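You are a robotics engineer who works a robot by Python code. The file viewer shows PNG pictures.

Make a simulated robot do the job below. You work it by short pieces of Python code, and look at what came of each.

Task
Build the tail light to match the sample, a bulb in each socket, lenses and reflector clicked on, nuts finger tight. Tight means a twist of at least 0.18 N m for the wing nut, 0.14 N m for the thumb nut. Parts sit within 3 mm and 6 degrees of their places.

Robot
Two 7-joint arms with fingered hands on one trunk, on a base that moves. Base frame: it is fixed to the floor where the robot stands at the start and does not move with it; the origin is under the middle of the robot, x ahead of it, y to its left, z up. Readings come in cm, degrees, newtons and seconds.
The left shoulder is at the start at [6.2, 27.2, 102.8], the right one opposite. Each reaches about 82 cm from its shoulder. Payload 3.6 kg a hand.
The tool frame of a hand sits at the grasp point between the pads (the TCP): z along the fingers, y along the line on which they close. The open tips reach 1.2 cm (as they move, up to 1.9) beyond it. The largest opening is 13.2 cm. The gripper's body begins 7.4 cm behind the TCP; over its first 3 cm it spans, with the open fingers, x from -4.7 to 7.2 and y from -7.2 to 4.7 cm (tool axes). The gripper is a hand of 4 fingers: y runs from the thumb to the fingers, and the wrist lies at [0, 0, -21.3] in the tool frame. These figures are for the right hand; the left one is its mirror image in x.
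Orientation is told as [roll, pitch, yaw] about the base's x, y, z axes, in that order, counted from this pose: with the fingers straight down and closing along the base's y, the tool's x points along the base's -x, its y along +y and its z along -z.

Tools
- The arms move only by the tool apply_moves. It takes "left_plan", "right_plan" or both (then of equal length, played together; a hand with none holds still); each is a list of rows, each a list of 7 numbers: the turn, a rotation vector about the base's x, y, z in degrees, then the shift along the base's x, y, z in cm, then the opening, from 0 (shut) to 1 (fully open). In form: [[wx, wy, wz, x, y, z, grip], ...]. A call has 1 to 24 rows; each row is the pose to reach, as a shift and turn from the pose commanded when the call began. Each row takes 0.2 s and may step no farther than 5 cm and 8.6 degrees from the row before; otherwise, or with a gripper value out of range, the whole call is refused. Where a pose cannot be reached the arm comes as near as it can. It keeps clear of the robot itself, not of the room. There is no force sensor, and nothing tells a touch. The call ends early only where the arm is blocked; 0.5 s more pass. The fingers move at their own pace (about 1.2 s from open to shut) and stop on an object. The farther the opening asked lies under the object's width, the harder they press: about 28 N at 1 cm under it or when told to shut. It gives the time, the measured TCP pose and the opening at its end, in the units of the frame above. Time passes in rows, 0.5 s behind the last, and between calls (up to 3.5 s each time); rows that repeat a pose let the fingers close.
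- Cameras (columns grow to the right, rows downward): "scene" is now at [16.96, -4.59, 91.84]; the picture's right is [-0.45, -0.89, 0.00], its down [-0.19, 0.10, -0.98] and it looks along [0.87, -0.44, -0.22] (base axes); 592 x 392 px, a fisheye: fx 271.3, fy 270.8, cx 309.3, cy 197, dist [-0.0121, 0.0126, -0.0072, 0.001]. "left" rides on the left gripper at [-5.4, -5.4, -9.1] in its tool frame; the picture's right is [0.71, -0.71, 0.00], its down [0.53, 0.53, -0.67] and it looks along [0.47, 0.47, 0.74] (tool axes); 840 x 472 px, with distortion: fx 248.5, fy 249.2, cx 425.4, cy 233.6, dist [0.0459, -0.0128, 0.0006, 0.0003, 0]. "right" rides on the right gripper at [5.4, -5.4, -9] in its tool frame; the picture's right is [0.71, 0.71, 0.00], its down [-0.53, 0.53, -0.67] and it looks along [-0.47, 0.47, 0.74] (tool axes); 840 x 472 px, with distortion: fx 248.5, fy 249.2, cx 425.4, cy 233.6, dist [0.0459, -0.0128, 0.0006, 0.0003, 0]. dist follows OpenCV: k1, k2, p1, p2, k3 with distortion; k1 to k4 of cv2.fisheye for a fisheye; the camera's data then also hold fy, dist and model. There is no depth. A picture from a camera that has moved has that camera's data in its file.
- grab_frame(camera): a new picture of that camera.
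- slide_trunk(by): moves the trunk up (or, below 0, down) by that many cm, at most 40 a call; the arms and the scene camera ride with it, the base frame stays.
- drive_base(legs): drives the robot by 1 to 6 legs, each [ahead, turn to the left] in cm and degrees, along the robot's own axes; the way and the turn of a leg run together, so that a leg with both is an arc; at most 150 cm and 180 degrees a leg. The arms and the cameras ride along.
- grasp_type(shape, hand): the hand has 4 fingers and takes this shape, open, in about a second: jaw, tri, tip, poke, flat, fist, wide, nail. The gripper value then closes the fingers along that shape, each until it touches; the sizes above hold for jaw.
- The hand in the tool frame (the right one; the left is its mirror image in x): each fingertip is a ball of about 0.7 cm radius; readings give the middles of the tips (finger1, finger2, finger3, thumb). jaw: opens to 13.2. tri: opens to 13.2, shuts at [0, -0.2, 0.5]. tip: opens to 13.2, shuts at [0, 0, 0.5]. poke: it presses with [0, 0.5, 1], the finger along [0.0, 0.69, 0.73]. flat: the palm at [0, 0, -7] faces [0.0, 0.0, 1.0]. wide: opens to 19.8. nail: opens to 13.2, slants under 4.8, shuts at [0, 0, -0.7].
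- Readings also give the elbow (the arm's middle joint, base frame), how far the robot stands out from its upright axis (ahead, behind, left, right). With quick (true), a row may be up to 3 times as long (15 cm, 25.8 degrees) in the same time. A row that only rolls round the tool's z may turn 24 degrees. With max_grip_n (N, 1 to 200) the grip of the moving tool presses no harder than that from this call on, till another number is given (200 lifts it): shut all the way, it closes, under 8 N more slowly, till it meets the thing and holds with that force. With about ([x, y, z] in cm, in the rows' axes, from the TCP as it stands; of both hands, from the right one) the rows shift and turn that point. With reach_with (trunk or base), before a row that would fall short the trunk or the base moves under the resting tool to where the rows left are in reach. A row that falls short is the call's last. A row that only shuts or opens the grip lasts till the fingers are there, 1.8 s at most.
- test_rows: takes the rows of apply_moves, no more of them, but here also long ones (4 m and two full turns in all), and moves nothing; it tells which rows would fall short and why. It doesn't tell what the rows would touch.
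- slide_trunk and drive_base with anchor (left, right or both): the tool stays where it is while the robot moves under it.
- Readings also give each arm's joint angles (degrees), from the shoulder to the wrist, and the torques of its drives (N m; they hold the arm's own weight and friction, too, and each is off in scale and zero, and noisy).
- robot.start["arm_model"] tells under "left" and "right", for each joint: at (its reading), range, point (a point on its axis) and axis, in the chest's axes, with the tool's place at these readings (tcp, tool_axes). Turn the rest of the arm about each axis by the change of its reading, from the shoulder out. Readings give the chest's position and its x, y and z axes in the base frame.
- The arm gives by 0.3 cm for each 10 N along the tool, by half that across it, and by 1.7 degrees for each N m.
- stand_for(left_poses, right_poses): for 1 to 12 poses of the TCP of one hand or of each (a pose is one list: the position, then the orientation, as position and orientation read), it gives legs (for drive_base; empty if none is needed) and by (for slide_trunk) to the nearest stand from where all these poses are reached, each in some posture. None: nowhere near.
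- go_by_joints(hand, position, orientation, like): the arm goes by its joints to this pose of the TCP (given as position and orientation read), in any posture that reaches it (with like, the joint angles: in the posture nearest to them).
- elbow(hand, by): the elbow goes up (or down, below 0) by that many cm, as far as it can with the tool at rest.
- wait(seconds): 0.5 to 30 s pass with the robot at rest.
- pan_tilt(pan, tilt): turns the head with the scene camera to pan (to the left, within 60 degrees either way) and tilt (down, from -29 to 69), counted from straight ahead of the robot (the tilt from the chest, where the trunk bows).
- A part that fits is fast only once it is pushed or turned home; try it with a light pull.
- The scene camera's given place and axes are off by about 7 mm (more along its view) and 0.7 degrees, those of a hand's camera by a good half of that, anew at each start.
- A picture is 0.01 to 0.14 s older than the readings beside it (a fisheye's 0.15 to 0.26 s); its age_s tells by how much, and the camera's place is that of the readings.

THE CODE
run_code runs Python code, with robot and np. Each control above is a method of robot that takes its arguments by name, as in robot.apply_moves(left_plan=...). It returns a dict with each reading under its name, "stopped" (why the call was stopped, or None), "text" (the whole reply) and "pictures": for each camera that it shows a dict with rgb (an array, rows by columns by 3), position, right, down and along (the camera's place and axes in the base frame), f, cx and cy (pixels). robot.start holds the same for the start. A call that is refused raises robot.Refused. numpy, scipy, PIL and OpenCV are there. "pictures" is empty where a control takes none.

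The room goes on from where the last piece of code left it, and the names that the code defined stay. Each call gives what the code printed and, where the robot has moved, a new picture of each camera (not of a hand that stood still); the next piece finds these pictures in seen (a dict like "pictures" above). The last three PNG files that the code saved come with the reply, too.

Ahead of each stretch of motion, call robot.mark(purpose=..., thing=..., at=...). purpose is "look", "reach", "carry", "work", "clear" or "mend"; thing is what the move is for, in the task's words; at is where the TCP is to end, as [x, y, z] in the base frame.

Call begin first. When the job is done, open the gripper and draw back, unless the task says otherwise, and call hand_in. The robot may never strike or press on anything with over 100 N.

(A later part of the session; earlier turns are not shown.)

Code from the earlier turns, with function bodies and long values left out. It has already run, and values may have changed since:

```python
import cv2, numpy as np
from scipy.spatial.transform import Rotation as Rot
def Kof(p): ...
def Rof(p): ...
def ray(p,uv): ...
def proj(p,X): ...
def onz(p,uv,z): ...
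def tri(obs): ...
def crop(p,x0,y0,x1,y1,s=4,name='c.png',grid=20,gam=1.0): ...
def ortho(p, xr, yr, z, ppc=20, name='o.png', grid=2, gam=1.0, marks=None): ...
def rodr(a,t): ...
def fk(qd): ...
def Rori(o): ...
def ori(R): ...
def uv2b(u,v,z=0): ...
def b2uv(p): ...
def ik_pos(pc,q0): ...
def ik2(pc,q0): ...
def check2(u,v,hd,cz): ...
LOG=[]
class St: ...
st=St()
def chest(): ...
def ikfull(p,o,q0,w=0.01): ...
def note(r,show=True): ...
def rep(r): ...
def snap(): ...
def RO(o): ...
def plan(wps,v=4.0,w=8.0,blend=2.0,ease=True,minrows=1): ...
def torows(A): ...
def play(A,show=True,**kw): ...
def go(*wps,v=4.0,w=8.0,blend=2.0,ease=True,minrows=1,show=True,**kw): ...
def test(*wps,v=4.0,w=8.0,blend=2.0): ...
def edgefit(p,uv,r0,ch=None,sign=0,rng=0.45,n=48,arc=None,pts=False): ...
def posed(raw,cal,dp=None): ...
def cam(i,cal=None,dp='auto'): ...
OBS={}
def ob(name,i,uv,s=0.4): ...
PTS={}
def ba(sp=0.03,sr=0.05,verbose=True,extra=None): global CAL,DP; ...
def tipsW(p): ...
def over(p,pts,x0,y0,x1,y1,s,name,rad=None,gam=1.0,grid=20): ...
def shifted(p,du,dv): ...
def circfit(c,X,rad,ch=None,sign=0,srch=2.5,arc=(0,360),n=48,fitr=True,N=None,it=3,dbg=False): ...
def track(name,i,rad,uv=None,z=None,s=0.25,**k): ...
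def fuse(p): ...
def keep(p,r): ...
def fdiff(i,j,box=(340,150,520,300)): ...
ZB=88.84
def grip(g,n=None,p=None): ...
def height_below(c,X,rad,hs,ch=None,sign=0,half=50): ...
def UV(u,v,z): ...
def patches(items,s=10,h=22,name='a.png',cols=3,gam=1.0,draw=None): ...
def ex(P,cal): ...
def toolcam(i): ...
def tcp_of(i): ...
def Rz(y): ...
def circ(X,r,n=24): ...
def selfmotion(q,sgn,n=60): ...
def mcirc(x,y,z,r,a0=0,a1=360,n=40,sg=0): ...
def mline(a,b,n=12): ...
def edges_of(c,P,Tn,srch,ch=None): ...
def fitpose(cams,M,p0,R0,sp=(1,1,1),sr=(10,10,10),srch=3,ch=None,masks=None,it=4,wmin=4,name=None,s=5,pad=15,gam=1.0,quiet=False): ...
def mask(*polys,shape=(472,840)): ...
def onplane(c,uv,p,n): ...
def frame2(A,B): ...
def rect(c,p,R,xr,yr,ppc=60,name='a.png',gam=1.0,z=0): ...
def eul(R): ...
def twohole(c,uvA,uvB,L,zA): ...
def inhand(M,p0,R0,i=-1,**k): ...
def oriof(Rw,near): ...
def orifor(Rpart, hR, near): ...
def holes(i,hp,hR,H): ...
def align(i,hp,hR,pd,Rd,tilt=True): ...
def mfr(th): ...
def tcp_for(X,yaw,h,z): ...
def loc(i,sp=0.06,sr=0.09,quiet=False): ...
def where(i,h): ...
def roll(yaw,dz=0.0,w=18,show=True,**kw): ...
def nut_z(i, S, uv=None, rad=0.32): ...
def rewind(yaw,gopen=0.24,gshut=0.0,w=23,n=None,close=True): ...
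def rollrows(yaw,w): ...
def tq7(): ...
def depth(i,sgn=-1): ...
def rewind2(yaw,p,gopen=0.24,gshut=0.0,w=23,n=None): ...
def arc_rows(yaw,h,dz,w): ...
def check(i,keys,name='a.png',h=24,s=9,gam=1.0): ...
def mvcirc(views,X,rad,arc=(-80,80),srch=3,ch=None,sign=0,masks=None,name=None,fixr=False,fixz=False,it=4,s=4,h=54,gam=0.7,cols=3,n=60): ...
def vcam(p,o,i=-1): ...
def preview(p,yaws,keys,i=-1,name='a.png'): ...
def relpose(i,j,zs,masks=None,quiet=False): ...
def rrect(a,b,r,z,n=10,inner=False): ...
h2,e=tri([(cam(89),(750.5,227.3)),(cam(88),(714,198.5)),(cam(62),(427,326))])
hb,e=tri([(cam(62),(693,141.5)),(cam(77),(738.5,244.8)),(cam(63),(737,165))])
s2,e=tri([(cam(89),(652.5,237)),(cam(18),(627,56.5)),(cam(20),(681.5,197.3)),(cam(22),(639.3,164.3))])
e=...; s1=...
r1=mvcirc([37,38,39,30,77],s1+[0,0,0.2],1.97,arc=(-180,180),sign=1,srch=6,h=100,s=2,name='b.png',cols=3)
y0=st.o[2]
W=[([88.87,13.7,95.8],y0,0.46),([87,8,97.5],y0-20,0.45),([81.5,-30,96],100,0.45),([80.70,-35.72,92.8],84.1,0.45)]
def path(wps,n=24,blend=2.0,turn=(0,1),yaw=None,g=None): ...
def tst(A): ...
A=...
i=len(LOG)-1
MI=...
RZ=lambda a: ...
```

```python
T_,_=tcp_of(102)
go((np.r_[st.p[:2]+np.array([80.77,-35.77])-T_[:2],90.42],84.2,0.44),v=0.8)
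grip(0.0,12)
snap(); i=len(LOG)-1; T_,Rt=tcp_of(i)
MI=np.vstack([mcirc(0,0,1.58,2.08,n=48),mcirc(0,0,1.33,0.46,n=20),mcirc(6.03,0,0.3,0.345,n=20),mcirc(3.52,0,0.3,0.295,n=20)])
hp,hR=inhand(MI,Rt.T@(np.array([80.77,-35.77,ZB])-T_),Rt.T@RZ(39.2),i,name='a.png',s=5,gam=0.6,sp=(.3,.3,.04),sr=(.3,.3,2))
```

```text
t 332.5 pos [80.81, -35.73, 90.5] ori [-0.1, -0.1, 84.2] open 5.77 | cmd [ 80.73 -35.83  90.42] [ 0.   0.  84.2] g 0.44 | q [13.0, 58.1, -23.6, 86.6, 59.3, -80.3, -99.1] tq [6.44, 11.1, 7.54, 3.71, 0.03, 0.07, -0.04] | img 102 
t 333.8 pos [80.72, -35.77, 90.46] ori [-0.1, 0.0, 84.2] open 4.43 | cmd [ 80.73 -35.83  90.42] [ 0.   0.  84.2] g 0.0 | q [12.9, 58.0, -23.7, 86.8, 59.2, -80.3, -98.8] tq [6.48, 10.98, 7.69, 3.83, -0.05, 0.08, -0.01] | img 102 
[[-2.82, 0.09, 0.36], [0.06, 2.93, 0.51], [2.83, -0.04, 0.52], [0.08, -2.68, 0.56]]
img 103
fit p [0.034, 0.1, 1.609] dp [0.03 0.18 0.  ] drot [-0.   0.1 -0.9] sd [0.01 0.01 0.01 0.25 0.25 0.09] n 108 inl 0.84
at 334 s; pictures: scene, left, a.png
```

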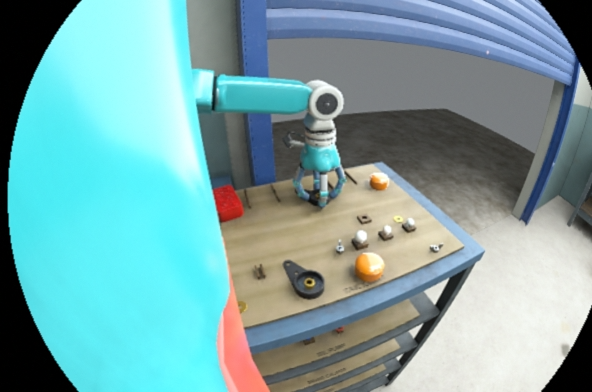

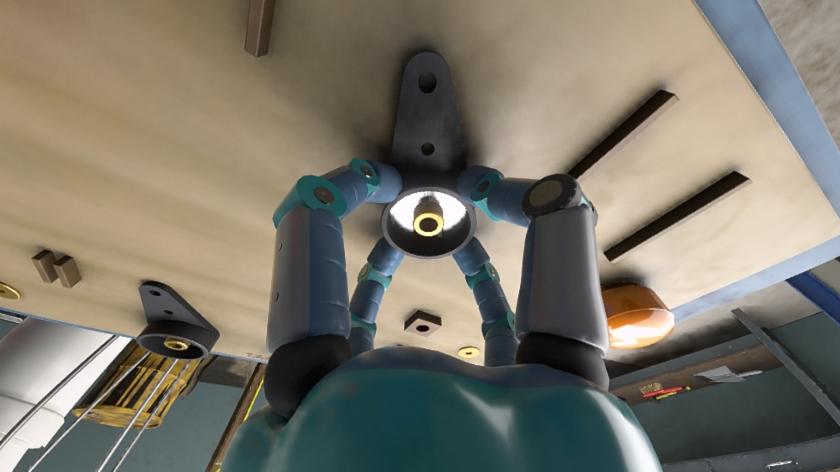

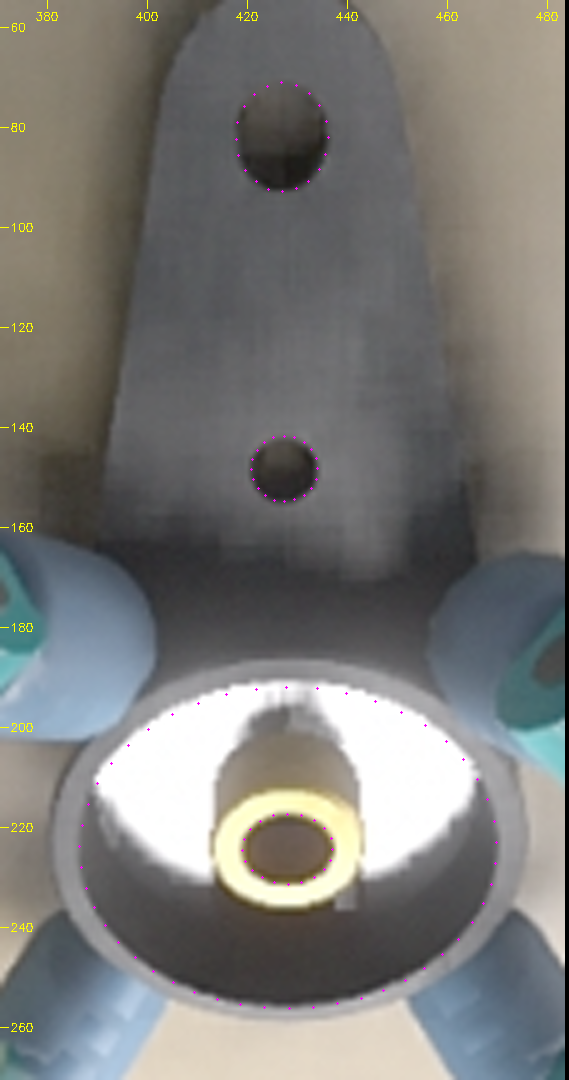

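```python
def yaw_for(ang,hR,near):
    v=Rz(0)@hR[:,0]; a=ang-np.degrees(np.arctan2(v[1],v[0])); return a+360*round((near-a)/360)
yR=yaw_for(98.0,hR,143); hb_=hp+hR@[6.03,0,0]
P=tcp_for(PTS['LR'],yR,hb_,95.35)+[-0.05,-0.04,0]; print(yR,P)
robot.mark(purpose='carry',thing='indicator housing',at=[91.1,-2.0,93.05])
A=path([([80.73,-35.83,94],0),([82.5,-28,96.6],0),([88.5,-8,97],0),(P+[-0.2,-0.6,1.2],0),(P,0)],15,blend=1.5,turn=(1,-5),yaw=yR)
assert tst(A); play(A)
snap(); i=len(LOG)-1
hp,hR=inhand(MI,hp,hR,i,name='b.png',s=5,gam=0.6,sp=(.1,.1,.03),sr=(.3,.3,1),srch=2)
check(i,keys=(('LR',0.21),('pinR',0.15),('nR',0.33),('SR',0.21),('padR',1.55)),gam=0.7)
```

```text
142.10533837038264 [91.08 -1.95 95.35]
rows 15 max step 2.9 cm 6.4 deg
every row is in reach
t 338.0 pos [90.99, -2.08, 95.4] ori [-0.3, -0.4, 142.0] open 4.43 | cmd [91.08 -1.95 95.35] [  0.     0.   142.11] g 0.0 | q [-49.5, 62.1, 28.3, 92.6, 74.8, -71.5, -80.6] tq [-2.69, 10.83, 8.23, 1.88, -0.02, 0.0, -0.03] | img 103 
img 104
fit p [0.008, 0.086, 1.6] dp [-0.03 -0.01 -0.01] drot [ 0.1  0.  -1. ] sd [0.01 0.01 0.01 0.25 0.25 0.09] n 107 inl 0.85
{'LR': [429.6, 75.3], 'pinR': [429.3, 132.2], 'padR': [429.6, 184.7]}
at 338 s; pictures: scene, left, b.png, a.png
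```

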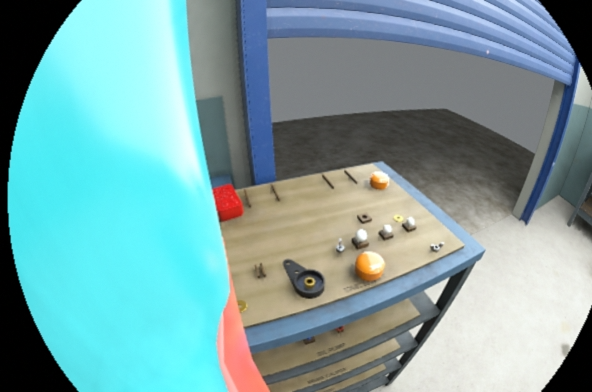

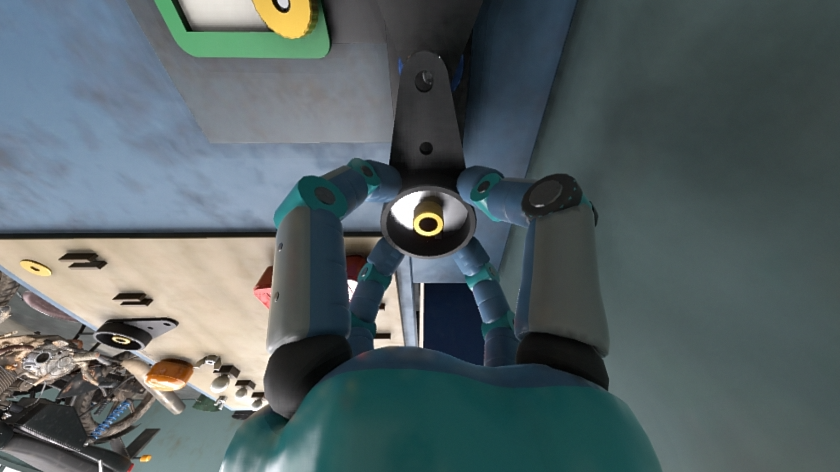

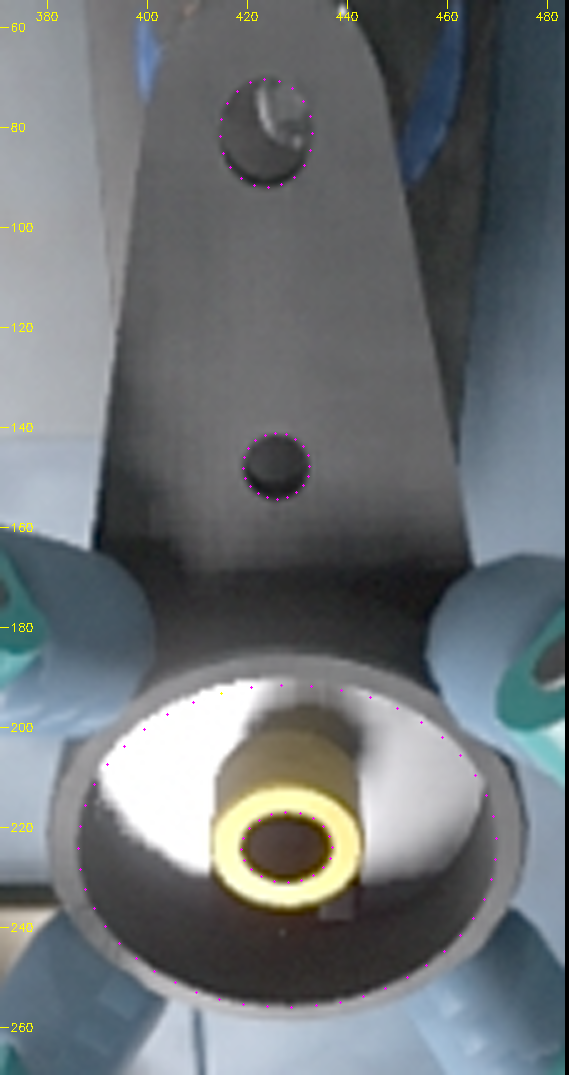

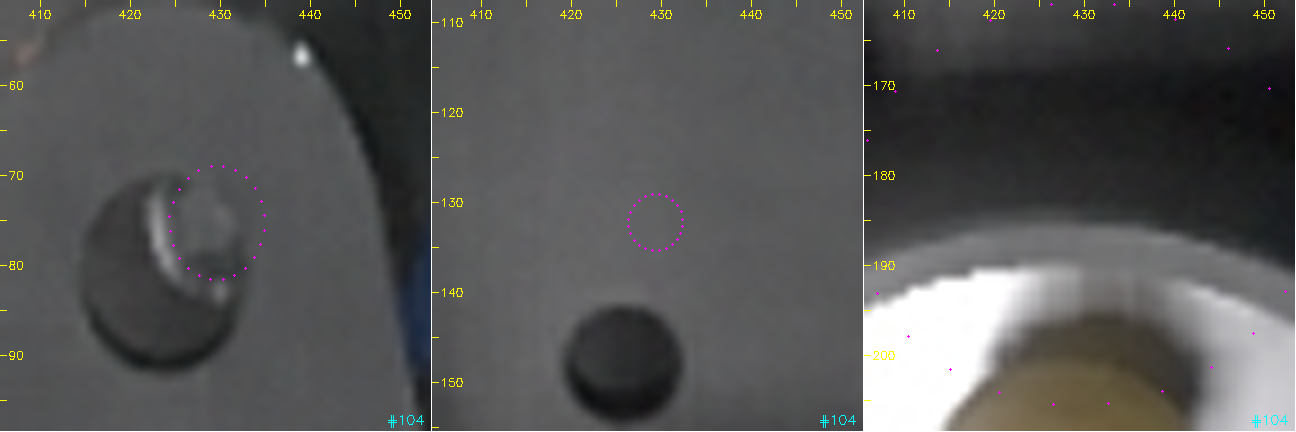

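```python
i=104
ob('LR',i,(429.5,75.0),0.5); loc(i)
HI=[[6.03,0,0],[3.52,0,0],[0,0,0]]
H=holes(i,hp,hR,HI); print(H,PTS['LR'],PTS['pinR'])
p_,o_=align(i,hp,hR,np.r_[PTS['LR'][:2]-RZ(98.1)[:2,0]*6.03,93.38],RZ(98.1),tilt=False); print(p_,o_)
go((p_,o_,0),v=0.25,w=0.8)
snap(); i=len(LOG)-1
hp,hR=inhand(MI,hp,hR,i,sp=(.1,.1,.03),sr=(.3,.3,1),srch=2)
check(i,keys=(('LR',0.21),('pinR',0.15)),gam=0.6)
```

```text
loc 104 [ 0.   -0.01  0.    0.    0.   -0.  ] res [0.] tcp [91.02 -2.03 95.37]
[[90.04  3.87 93.8 ]
 [90.43  1.39 93.79]
 [90.97 -2.09 93.77]] [90.26  3.96 93.25] [90.6   1.46 92.28]
shift [ 0.14  0.07 -0.39] turn [ 0.   -0.   -0.76]
[91.22 -1.88 94.96] [ -0.     0.   141.35]
t 339.1 pos [91.15, -1.91, 94.94] ori [0.1, -0.2, 141.4] open 4.39 | cmd [91.22 -1.88 94.96] [ -0.     0.   141.35] g 0.0 | q [-48.9, 61.8, 27.9, 91.5, 75.1, -71.0, -82.1] tq [-3.03, 10.18, 8.47, 2.02, -0.06, 0.03, 0.0] | img 104 
img 105
fit p [0.012, 0.073, 1.595] dp [ 0.   -0.01 -0.  ] drot [-0.1  0.  -0.2] sd [0.01 0.01 0.01 0.25 0.25 0.09] n 106 inl 0.85
{'LR': [423.7, 81.3], 'pinR': [425.2, 137.9]}
at 339 s; pictures: scene, left, a.png
```

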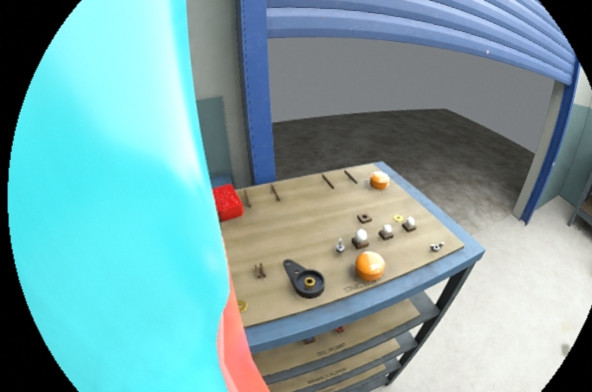

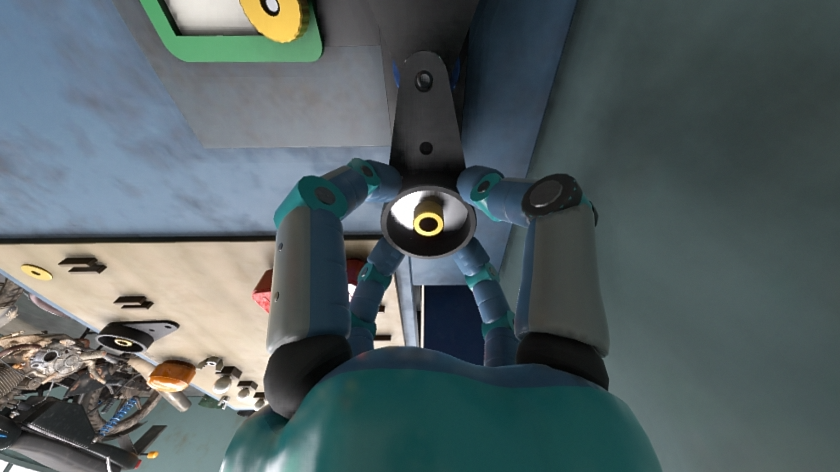

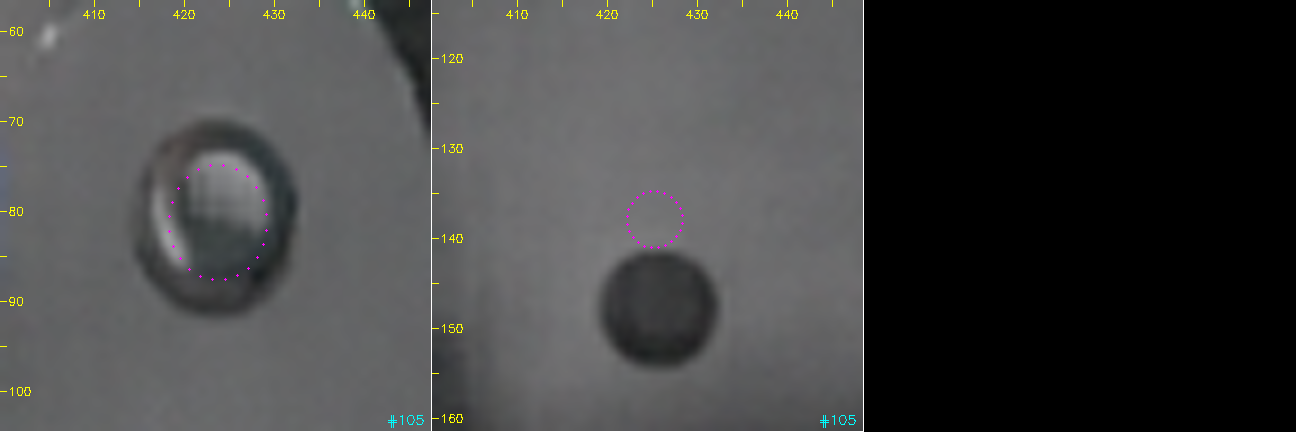

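```python
i=105
ob('LR',i,(424.2,79.8),0.4); loc(i); H=holes(i,hp,hR,HI); print(H,PTS['LR'],PTS['pinR'])
d=PTS['LR']-H[0]
go((st.p+[d[0],d[1],-0.08],st.o,0),(st.p+[d[0],d[1],92.40-H[1][2]],st.o,0),v=0.22,blend=0)
snap(); i=len(LOG)-1
hp,hR=inhand(MI[np.r_[0:68,88:108]],hp,hR,i,sp=(.1,.1,.03),sr=(.3,.3,1),srch=2)
print(proj(toolcam(i),hp+hR@[3.52,0,-0.12]))
check(i,keys=(('LR',0.21),('pinR',0.15)),gam=0.6)
```

```text
loc 105 [-0.01 -0.04  0.01  0.02 -0.01  0.  ] res [0.1] tcp [91.17 -1.92 94.95]
[[90.23  3.98 93.32]
 [90.6   1.5  93.34]
 [91.12 -1.98 93.36]] [90.26  3.96 93.25] [90.6   1.46 92.28]
t 340.8 pos [91.28, -1.8, 94.15] ori [0.1, -0.2, 141.4] open 4.43 | cmd [91.26 -1.9  94.02] [ -0.     0.   141.35] g 0.0 | q [-47.7, 61.4, 26.4, 90.4, 74.4, -70.3, -82.5] tq [-3.08, 10.64, 8.44, 2.1, 0.0, 0.02, 0.0] | img 105 
img 106
fit p [0.02, 0.081, 1.602] dp [0.01 0.01 0.01] drot [-0.1  0.1 -0. ] sd [0.01 0.01 0.02 0.26 0.26 0.17] n 87 inl 0.79
[[425.63 144.02]]
{'LR': [421.4, 86.6], 'pinR': [423.5, 145.2]}
at 341 s; pictures: scene, left, a.png
```

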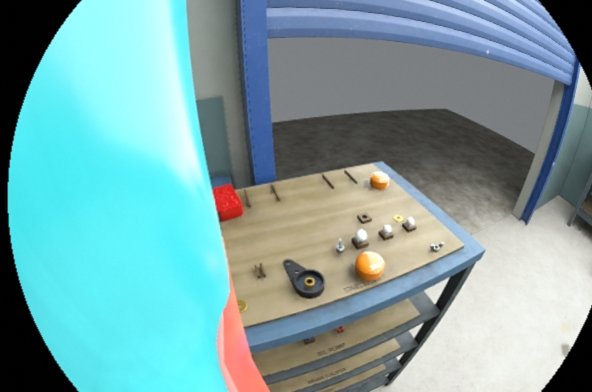

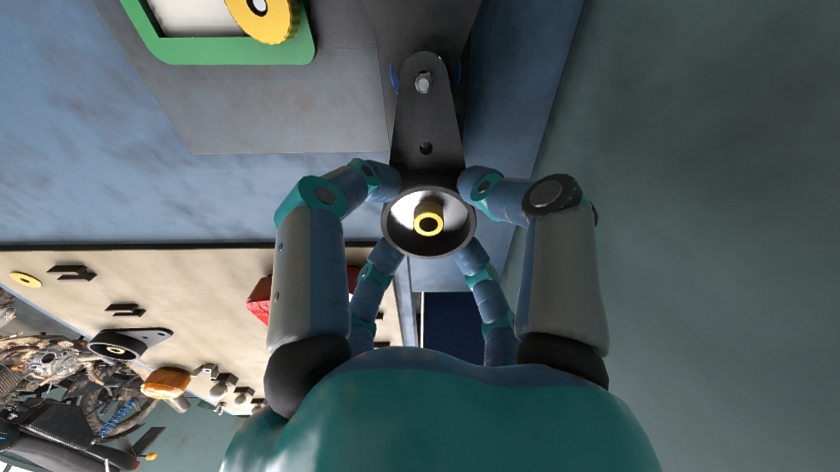

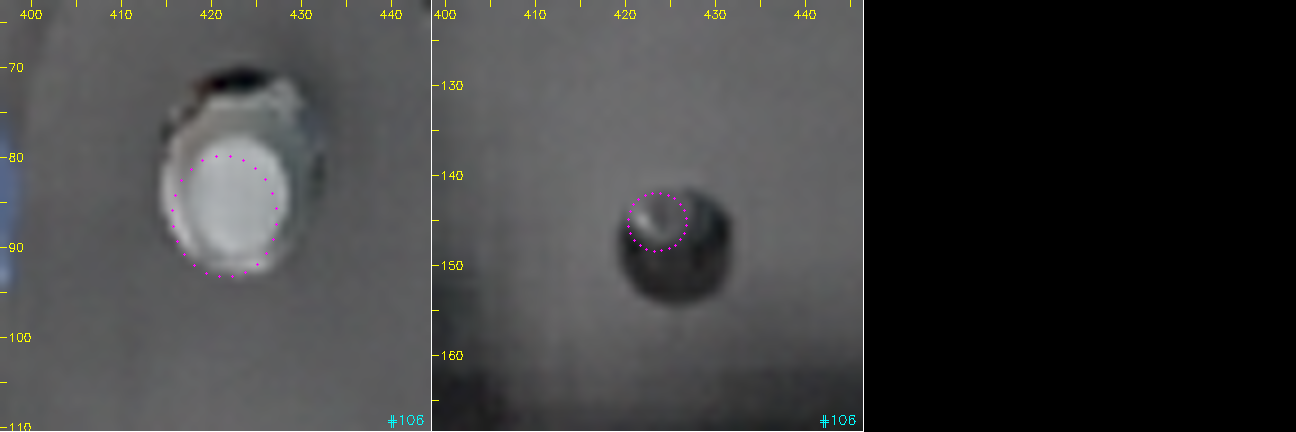

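```python
go((st.p+[-0.05,-0.01,-0.05],st.o,0),(np.r_[st.p[:2]+[-0.05,-0.01],92.93],st.o,0),v=0.22,blend=0)
snap(); i=len(LOG)-1
hp,hR=inhand(MI[:68],hp,hR,i,sp=(.1,.1,.1),sr=(.5,.5,.1),srch=2)
check(i,keys=(('LR',0.21),('pinR',0.15)),gam=0.6)
```

```text
t 342.7 pos [91.37, -1.77, 92.98] ori [0.0, 0.0, 141.0] open 4.19 | cmd [91.21 -1.91 92.93] [ -0.     0.   141.35] g 0.0 | q [-46.4, 60.9, 24.8, 89.3, 73.5, -69.3, -83.0] tq [-2.73, 9.92, 6.56, 2.25, 0.59, -0.39, 0.15] | img 106 
img 107
fit p [0.001, -0.039, 1.452] dp [-0.02 -0.12 -0.15] drot [-0.2  0.4 -0. ] sd [0.02 0.02 0.03 0.33 0.34 0.1 ] n 64 inl 0.86
{'LR': [419.6, 94.9], 'pinR': [422.5, 155.9]}
at 343 s; pictures: scene, left, a.png
```

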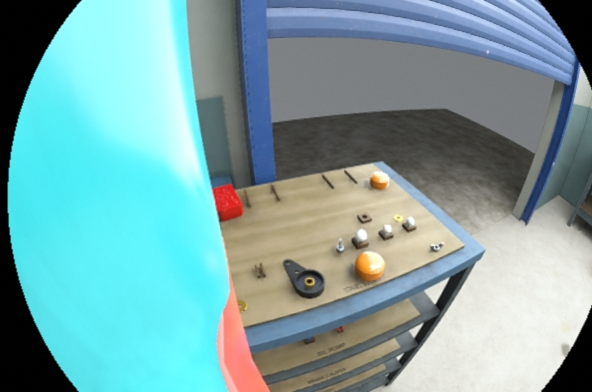

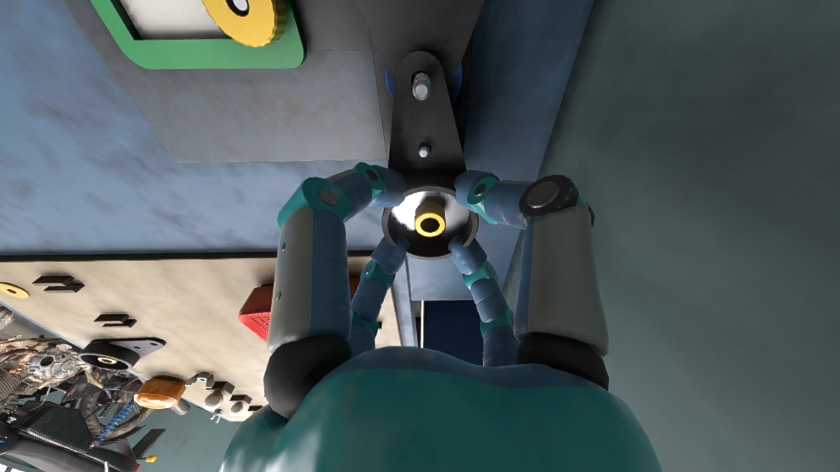

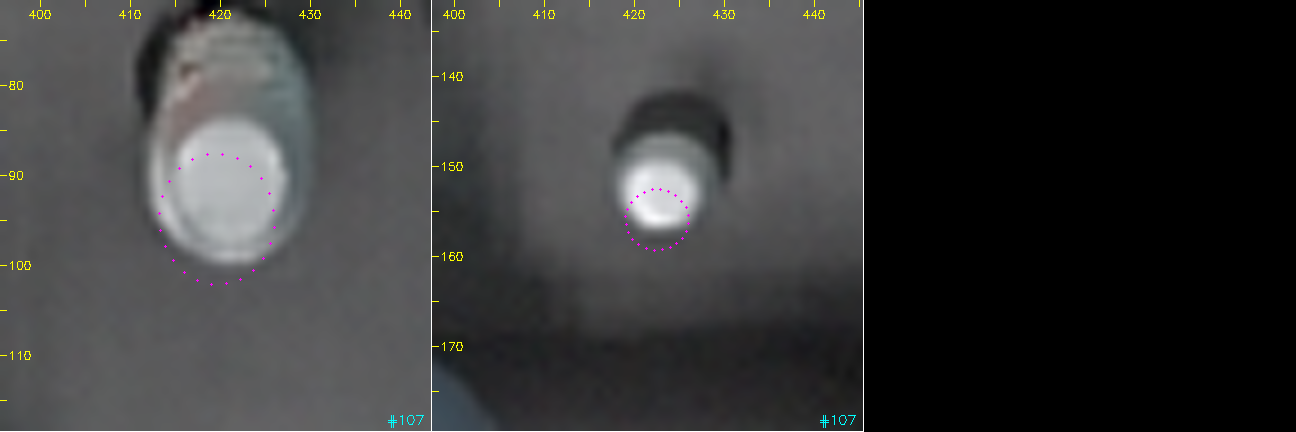

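```python
robot.mark(purpose='clear',thing='indicator housing',at=[91.2,-1.9,96.3])
grip(0.44); snap(); j=len(LOG)-1
robot.mark(purpose='reach',thing='indicator housing',at=[57.66,-27.9,90.45])
A=path([([91.2,-1.9,96.3],0.44),([86,-7,97],0.45),([61,-26.5,95],0.45),([57.62,-27.9,92.8],0.45)],14,blend=1.2,turn=(1,-1),yaw=69.0)
assert tst(A); play(A)
snap(); i=len(LOG)-1
pI,RI=fitpose(cam(i),MI,[57.66,-27.9,ZB],RZ(24.0),sp=(.3,.3,.03),sr=(.2,.2,3),srch=4,name='a.png',s=5,gam=0.6)
crop(LOG[j],350,40,510,280,4,'b.png',gam=0.6)
```

```text
t 344.1 pos [91.29, -1.86, 92.94] ori [0.2, -0.2, 141.4] open 5.69 | cmd [91.21 -1.91 92.93] [ -0.     0.   141.35] g 0.44 | q [-46.3, 60.8, 24.7, 89.2, 73.6, -69.4, -82.8] tq [-2.65, 10.79, 8.2, 1.94, -0.03, 0.03, -0.03] | img 107 
[[-3.5, 0.0, 0.51], [0.01, 3.54, 0.5], [3.53, 0.01, 0.43], [0.07, -3.49, 0.47]]
img 108
rows 14 max step 3.7 cm 6.0 deg
every row is in reach
t 347.4 pos [57.63, -27.89, 92.91] ori [-0.1, -0.2, 68.8] open 5.87 | cmd [ 57.62 -27.9   92.8 ] [-0.  0. 69.] g 0.45 | q [2.4, 51.4, -35.7, 131.1, 41.3, -95.4, -74.5] tq [3.04, 7.3, 5.82, 5.27, 0.08, 0.14, -0.03] | img 108 
img 109
fit p [57.754, -27.86, 88.808] dp [ 0.09  0.04 -0.03] drot [-0.   0.1  0. ] sd [0.01 0.01 0.01 0.19 0.19 0.1 ] n 108 inl 0.80
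at 347 s; pictures: scene, left, a.png, b.png
```

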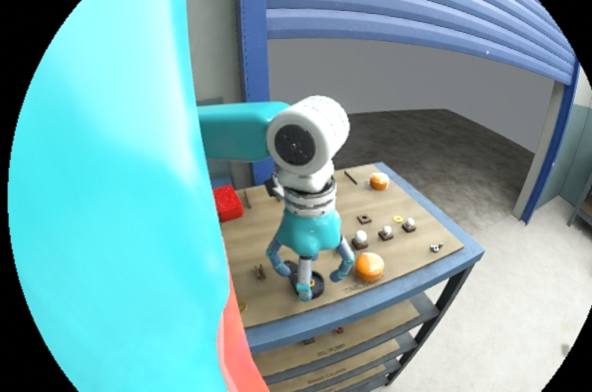

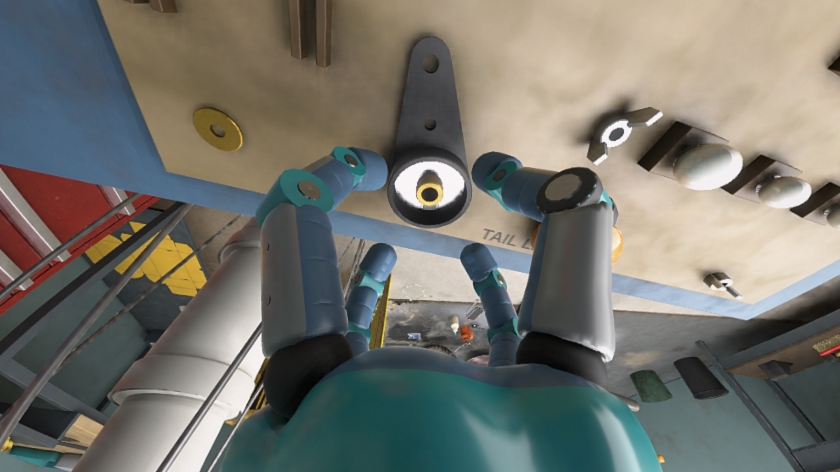

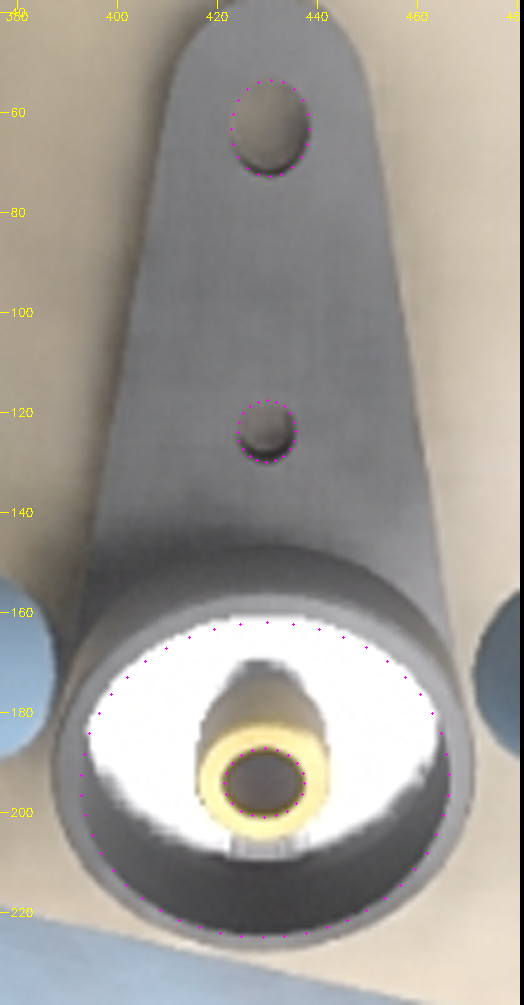

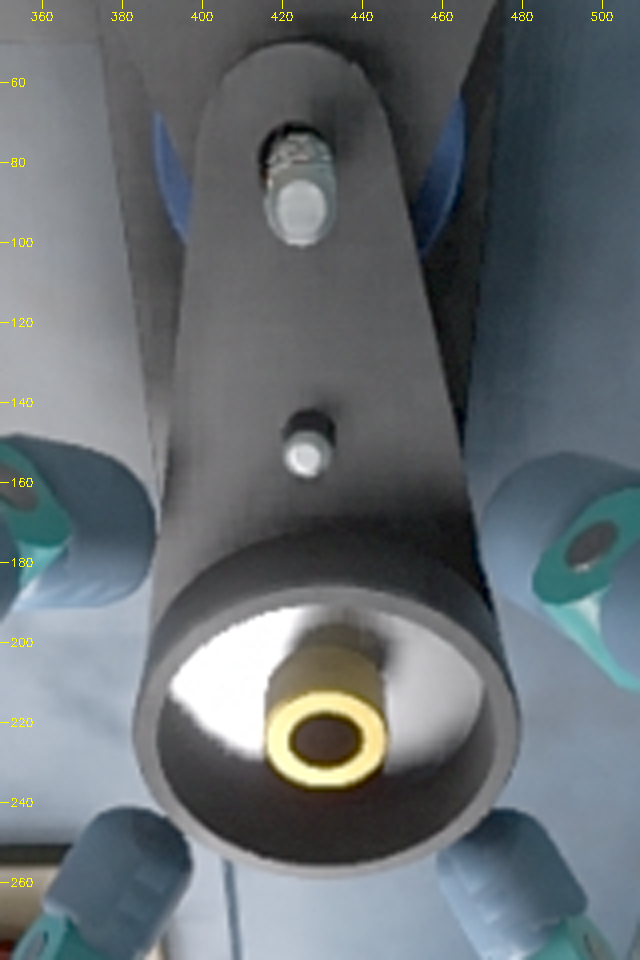

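```python
T_,_=tcp_of(109)
go((np.r_[st.p[:2]+np.array([57.73,-27.87])-T_[:2],90.38],69.2,0.44),v=0.8)
grip(0.0,12)
snap(); i=len(LOG)-1; T_,Rt=tcp_of(i)
hp,hR=inhand(MI,Rt.T@(np.array([57.73,-27.87,ZB])-T_),Rt.T@RZ(24),i,name='a.png',s=4,gam=0.6,sp=(.3,.3,.04),sr=(.3,.3,2))
print(PTS['pinL'],PTS['LL'],np.degrees(np.arctan2(*(PTS['LL']-PTS['pinL'])[1::-1])))
print(tri([(cam(j),o[0]) for j,o in OBS['pinL'].items()]), list(OBS['pinL']))
```

```text
t 348.9 pos [57.72, -27.87, 90.36] ori [0.1, -0.3, 69.3] open 5.87 | cmd [ 57.76 -27.89  90.38] [ 0.   0.  69.2] g 0.44 | q [1.5, 50.4, -37.6, 127.1, 38.8, -91.6, -75.8] tq [3.74, 6.42, 5.68, 5.1, 0.03, -0.08, 0.01] | img 109 
t 350.3 pos [57.8, -27.85, 90.41] ori [-0.1, -0.4, 69.5] open 4.4 | cmd [ 57.76 -27.89  90.38] [ 0.   0.  69.2] g 0.0 | q [1.6, 50.5, -37.6, 127.2, 38.8, -91.8, -75.7] tq [3.62, 6.18, 4.88, 5.04, -0.09, 0.01, -0.02] | img 109 
[[-2.94, -0.02, 0.64], [-0.01, 2.77, 0.54], [2.8, -0.07, 0.53], [-0.01, -2.97, 0.53]]
img 110
fit p [0.008, 0.068, 1.515] dp [-0.01  0.04 -0.04] drot [-0.3  0.1  1.7] sd [0.01 0.01 0.01 0.25 0.25 0.1 ] n 105 inl 0.85
[87.74 22.29 92.29] [88.07 19.76 93.24] -82.5478132785569
(array([87.73, 22.28, 92.3 ]), [0.02, 0.01, 0.01, 0.01, 0.0, 0.02, 0.01, 0.01, 0.01, 0.0]) [10, 11, 12, 13, 14, 48, 65, 66, 69, 74]
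at 350 s; pictures: scene, left, a.png
```

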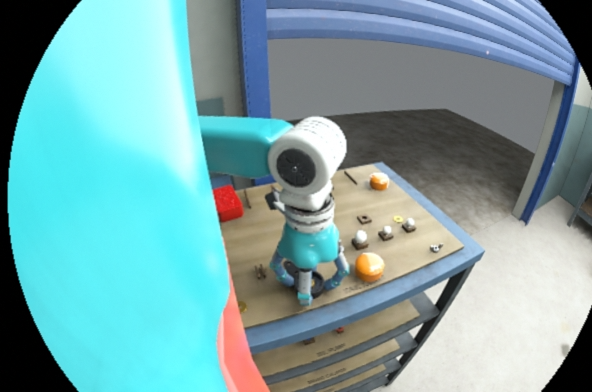

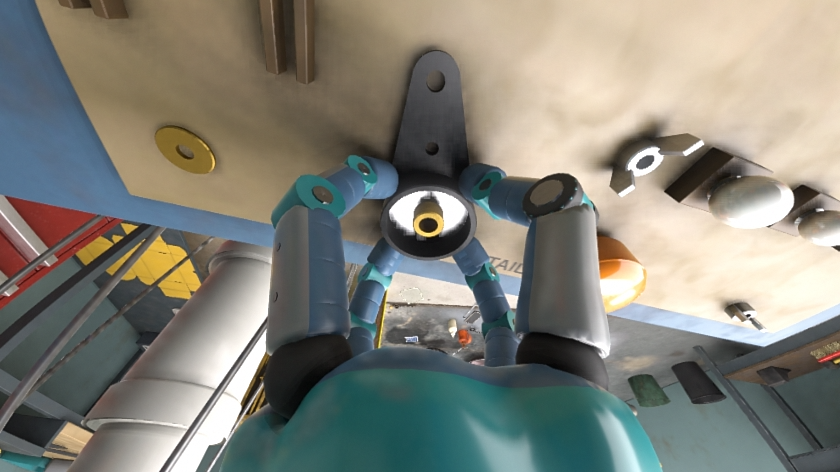

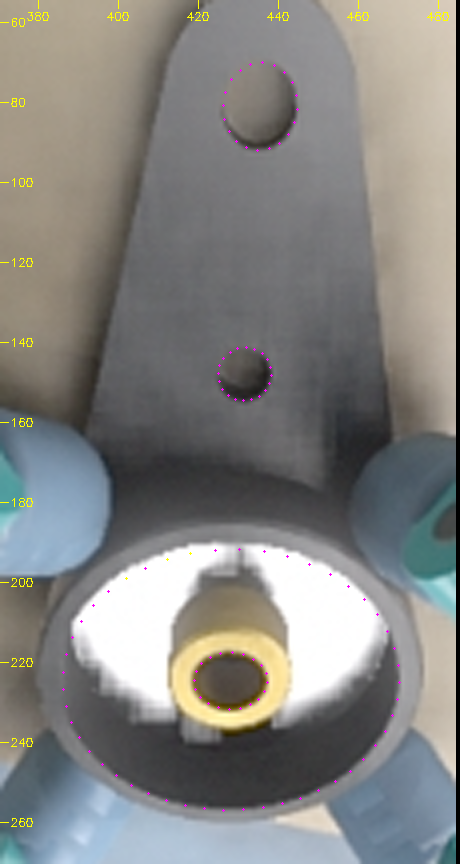

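```python
yL=yaw_for(277.7,hR,323); hb_=hp+hR@[6.03,0,0]
P=tcp_for(PTS['LL'],yL,hb_,95.2)+[-0.03,-0.03,0]; print(yL,P)
robot.mark(purpose='carry',thing='indicator housing',at=[87.25,25.7,92.95])
A=path([([57.9,-27.8,93.8],0),([64,-22,96.3],0),([79,2,97.5],0),([85.5,21,97.3],0),(P+[-0.2,-0.5,1.2],0),(P,0)],24,blend=1.8,turn=(1,-2),yaw=yL)
assert tst(A); play(A,quick=True)
snap(); i=len(LOG)-1
hp,hR=inhand(MI,hp,hR,i,name='b.png',s=4,gam=0.6,sp=(.1,.1,.03),sr=(.3,.3,1),srch=2.5)
check(i,keys=(('LL',0.21),('pinL',0.15),('nL',0.33),('SL',0.21)),gam=0.7)
```

```text
324.79799410762627 [87.2  25.65 95.2 ]
rows 24 max step 2.9 cm 12.2 deg
every row is in reach
t 355.6 pos [87.33, 25.72, 95.23] ori [0.0, -0.1, -35.3] open 4.41 | cmd [87.2  25.65 95.2 ] [  0.    0.  324.8] g 0.0 | q [-47.3, 32.1, 70.5, 70.5, 54.5, -89.8, 46.6] tq [-8.17, 10.26, 6.59, 4.45, -0.07, 0.09, 0.03] | img 110 
img 111
fit p [-0.022, 0.061, 1.507] dp [-0.03 -0.01 -0.01] drot [-0.2  0.2  0.3] sd [0.01 0.01 0.01 0.27 0.26 0.11] n 100 inl 0.78
{'LL': [435.0, 77.9], 'pinL': [430.9, 135.0], 'nL': [586.5, 6.4], 'SL': [584.5, 6.2]}
at 356 s; pictures: scene, left, b.png, a.png
```

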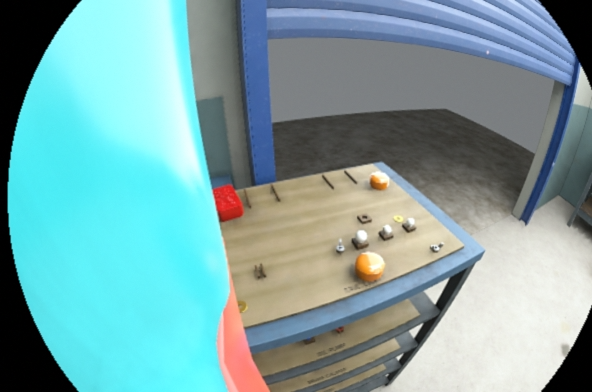

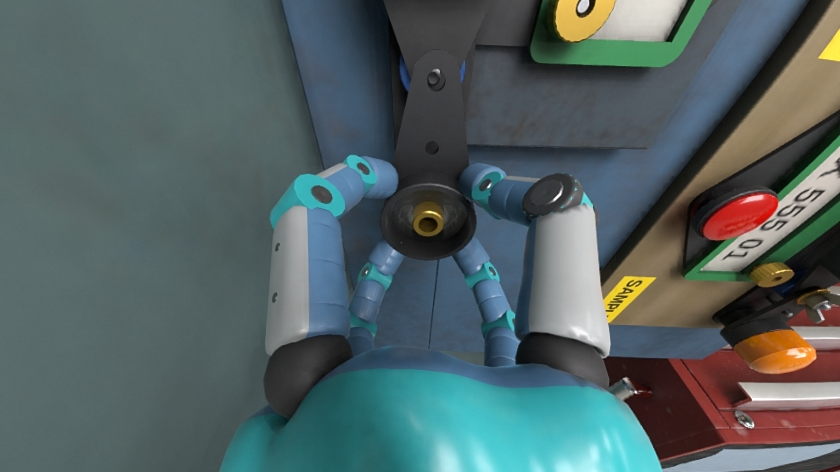

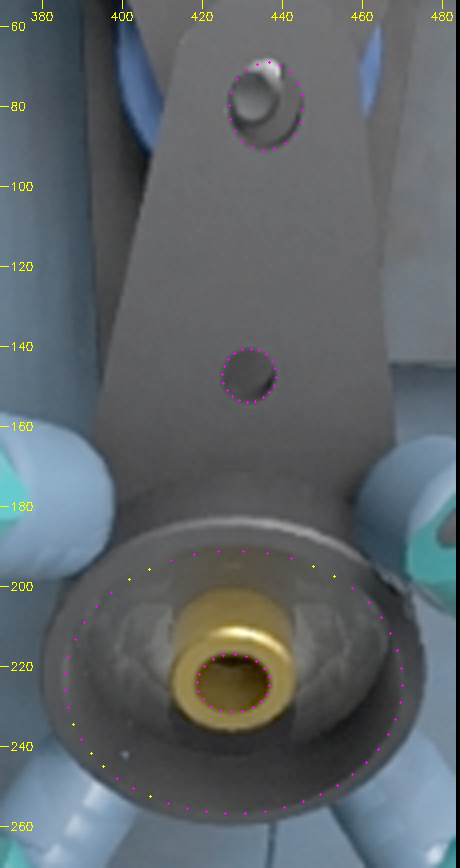

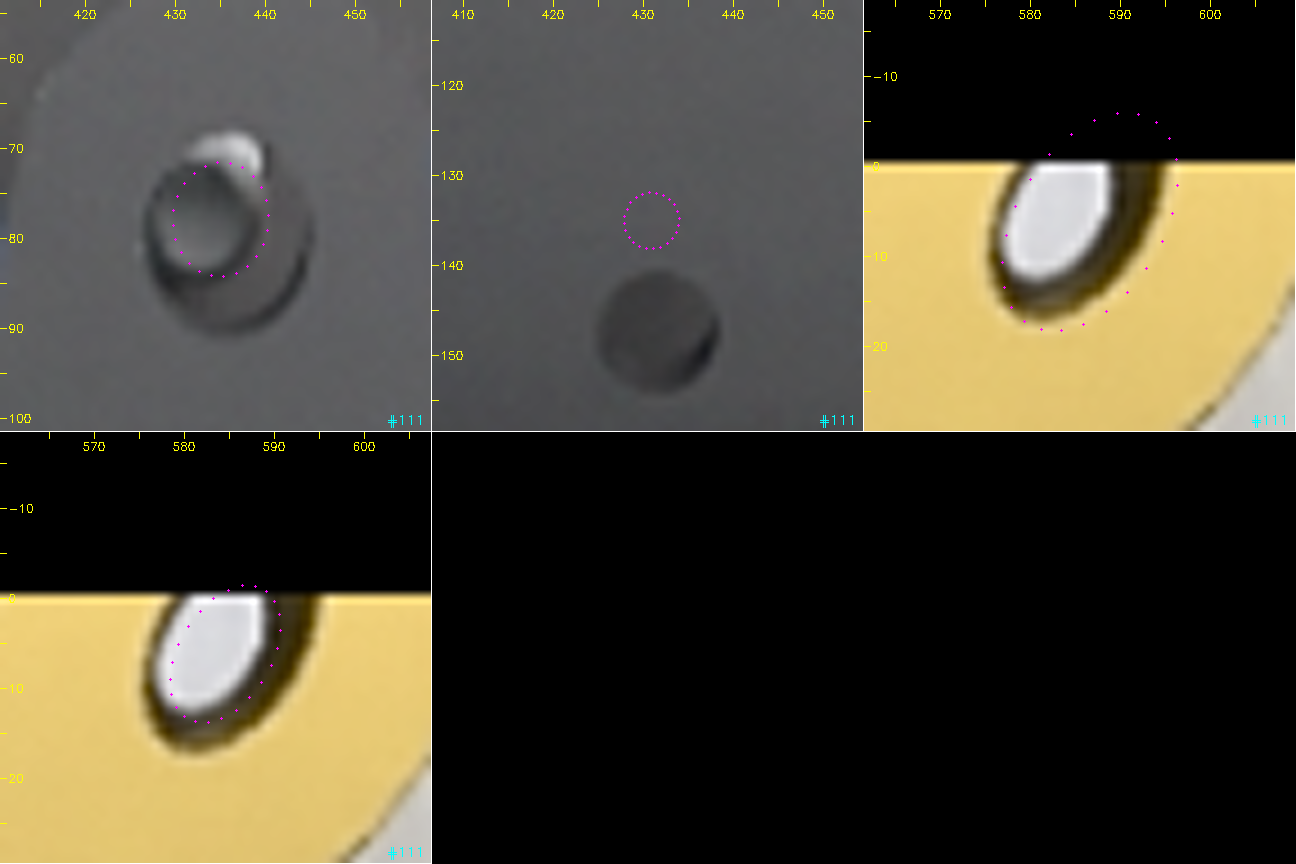

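```python
i=111
ob('LL',i,(433.0,77.3),0.4); ob('SL',i,(582.9,4.9),0.5); loc(i); H=holes(i,hp,hR,HI); print(H,PTS['LL'],PTS['pinL'])
p_,o_=align(i,hp,hR,np.r_[PTS['LL'][:2]-RZ(277.7)[:2,0]*6.03,93.40],RZ(277.7),tilt=False); print(p_,o_)
go((p_,o_,0),(p_+[0,0,-0.5],o_,0),v=0.17,w=0.5,blend=0)
snap(); i=len(LOG)-1
hp,hR=inhand(MI[np.r_[0:68,88:108]],hp,hR,i,sp=(.05,.05,.03),sr=(.3,.3,1),srch=2)
check(i,keys=(('LL',0.21),('pinL',0.15),('SL',0.21)),gam=0.6)
```

```text
loc 111 [-0.07  0.01 -0.02 -0.01 -0.03  0.02] res [0.2 0.2] tcp [87.17 25.68 95.22]
[[87.98 19.73 93.63]
 [87.67 22.22 93.66]
 [87.22 25.71 93.71]] [88.07 19.76 93.24] [87.74 22.29 92.29]
shift [ 0.04  0.03 -0.31] turn [ 0.   -0.    0.43]
[87.24 25.68 94.89] [ -0.     0.   325.23]
t 357.0 pos [87.28, 25.5, 94.55] ori [0.0, -0.1, -34.8] open 4.4 | cmd [87.24 25.68 94.39] [ -0.     0.   325.23] g 0.0 | q [-46.6, 32.0, 70.0, 69.4, 53.9, -88.9, 46.7] tq [-7.42, 10.86, 6.51, 4.19, 0.16, 0.08, -0.06] | img 111 
img 112
fit p [-0.013, 0.07, 1.516] dp [0.01 0.01 0.01] drot [-0.2  0.2 -0. ] sd [0.01 0.01 0.02 0.27 0.26 0.18] n 85 inl 0.78
{'LL': [437.0, 84.5], 'pinL': [431.8, 142.6], 'SL': [595.0, 10.7]}
at 357 s; pictures: scene, left, a.png
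```

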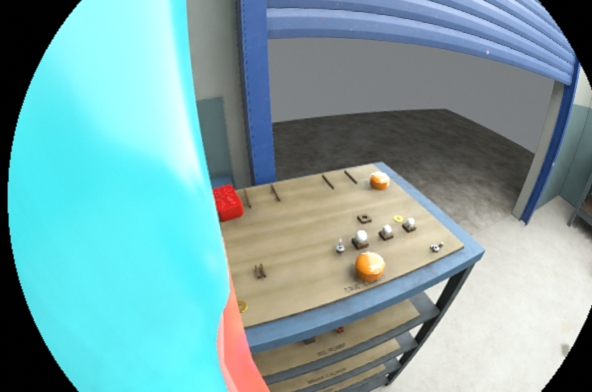

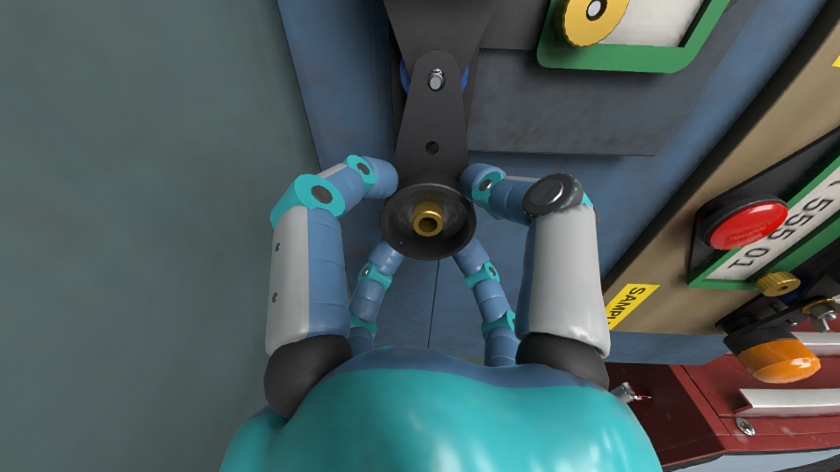

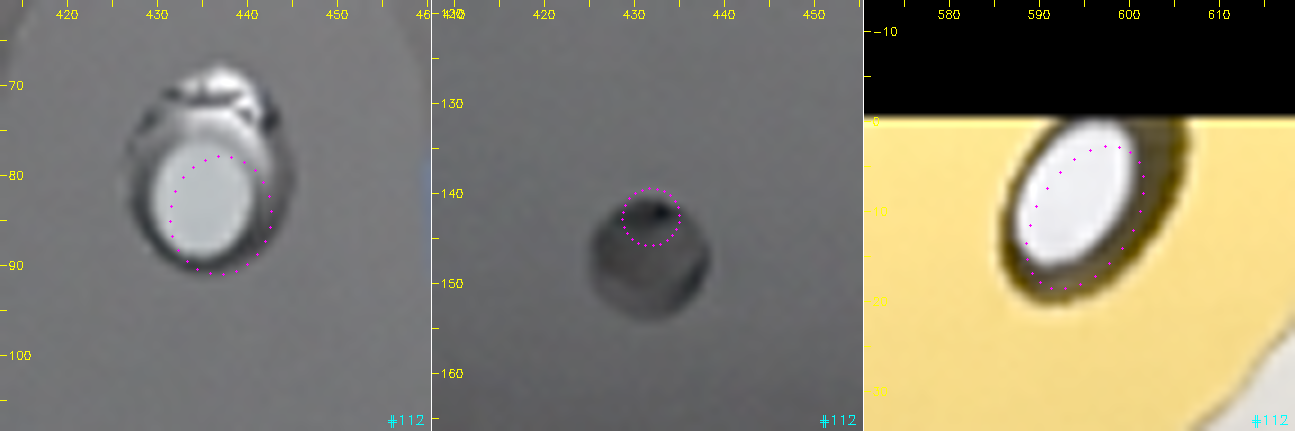

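```python
i=112
ob('LL',i,(435.0,82.6),0.3); ob('SL',i,(594.0,8.0),0.4); loc(i); H=holes(i,hp,hR,HI); print(H,PTS['LL'],PTS['pinL'])
d=PTS['pinL']-H[1]; print(d)
go((st.p+[d[0],d[1],-0.3],st.o,0),(st.p+[d[0],d[1],91.95-H[1][2]],st.o,0),v=0.22,blend=0)
snap(); i=len(LOG)-1
hp,hR=inhand(MI[:68],hp,hR,i,sp=(.05,.05,.1),sr=(.5,.5,.1),srch=2)
check(i,keys=(('LL',0.21),('pinL',0.15),('SL',0.21)),gam=0.6)
```

```text
loc 112 [-0.08  0.05 -0.02 -0.03 -0.03  0.02] res [0.1 0.1] tcp [87.18 25.64 94.45]
[[88.05 19.72 92.83]
 [87.71 22.21 92.87]
 [87.23 25.69 92.94]] [88.07 19.76 93.24] [87.74 22.29 92.29]
[ 0.03  0.08 -0.59]
t 358.4 pos [87.26, 25.83, 93.59] ori [0.0, -0.2, -34.8] open 4.42 | cmd [87.27 25.76 93.46] [ -0.     0.   325.23] g 0.0 | q [-45.9, 32.0, 69.5, 67.9, 53.5, -87.6, 46.0] tq [-7.65, 10.81, 6.03, 3.68, -0.1, -0.08, -0.07] | img 112 
img 113
fit p [-0.054, 0.047, 1.459] dp [-0.04 -0.02 -0.06] drot [-0.6  0.7  0. ] sd [0.03 0.02 0.03 0.39 0.38 0.1 ] n 60 inl 0.77
{'LL': [439.2, 83.1], 'pinL': [433.2, 145.5], 'SL': [612.0, 2.7]}
at 358 s; pictures: scene, left, a.png
```

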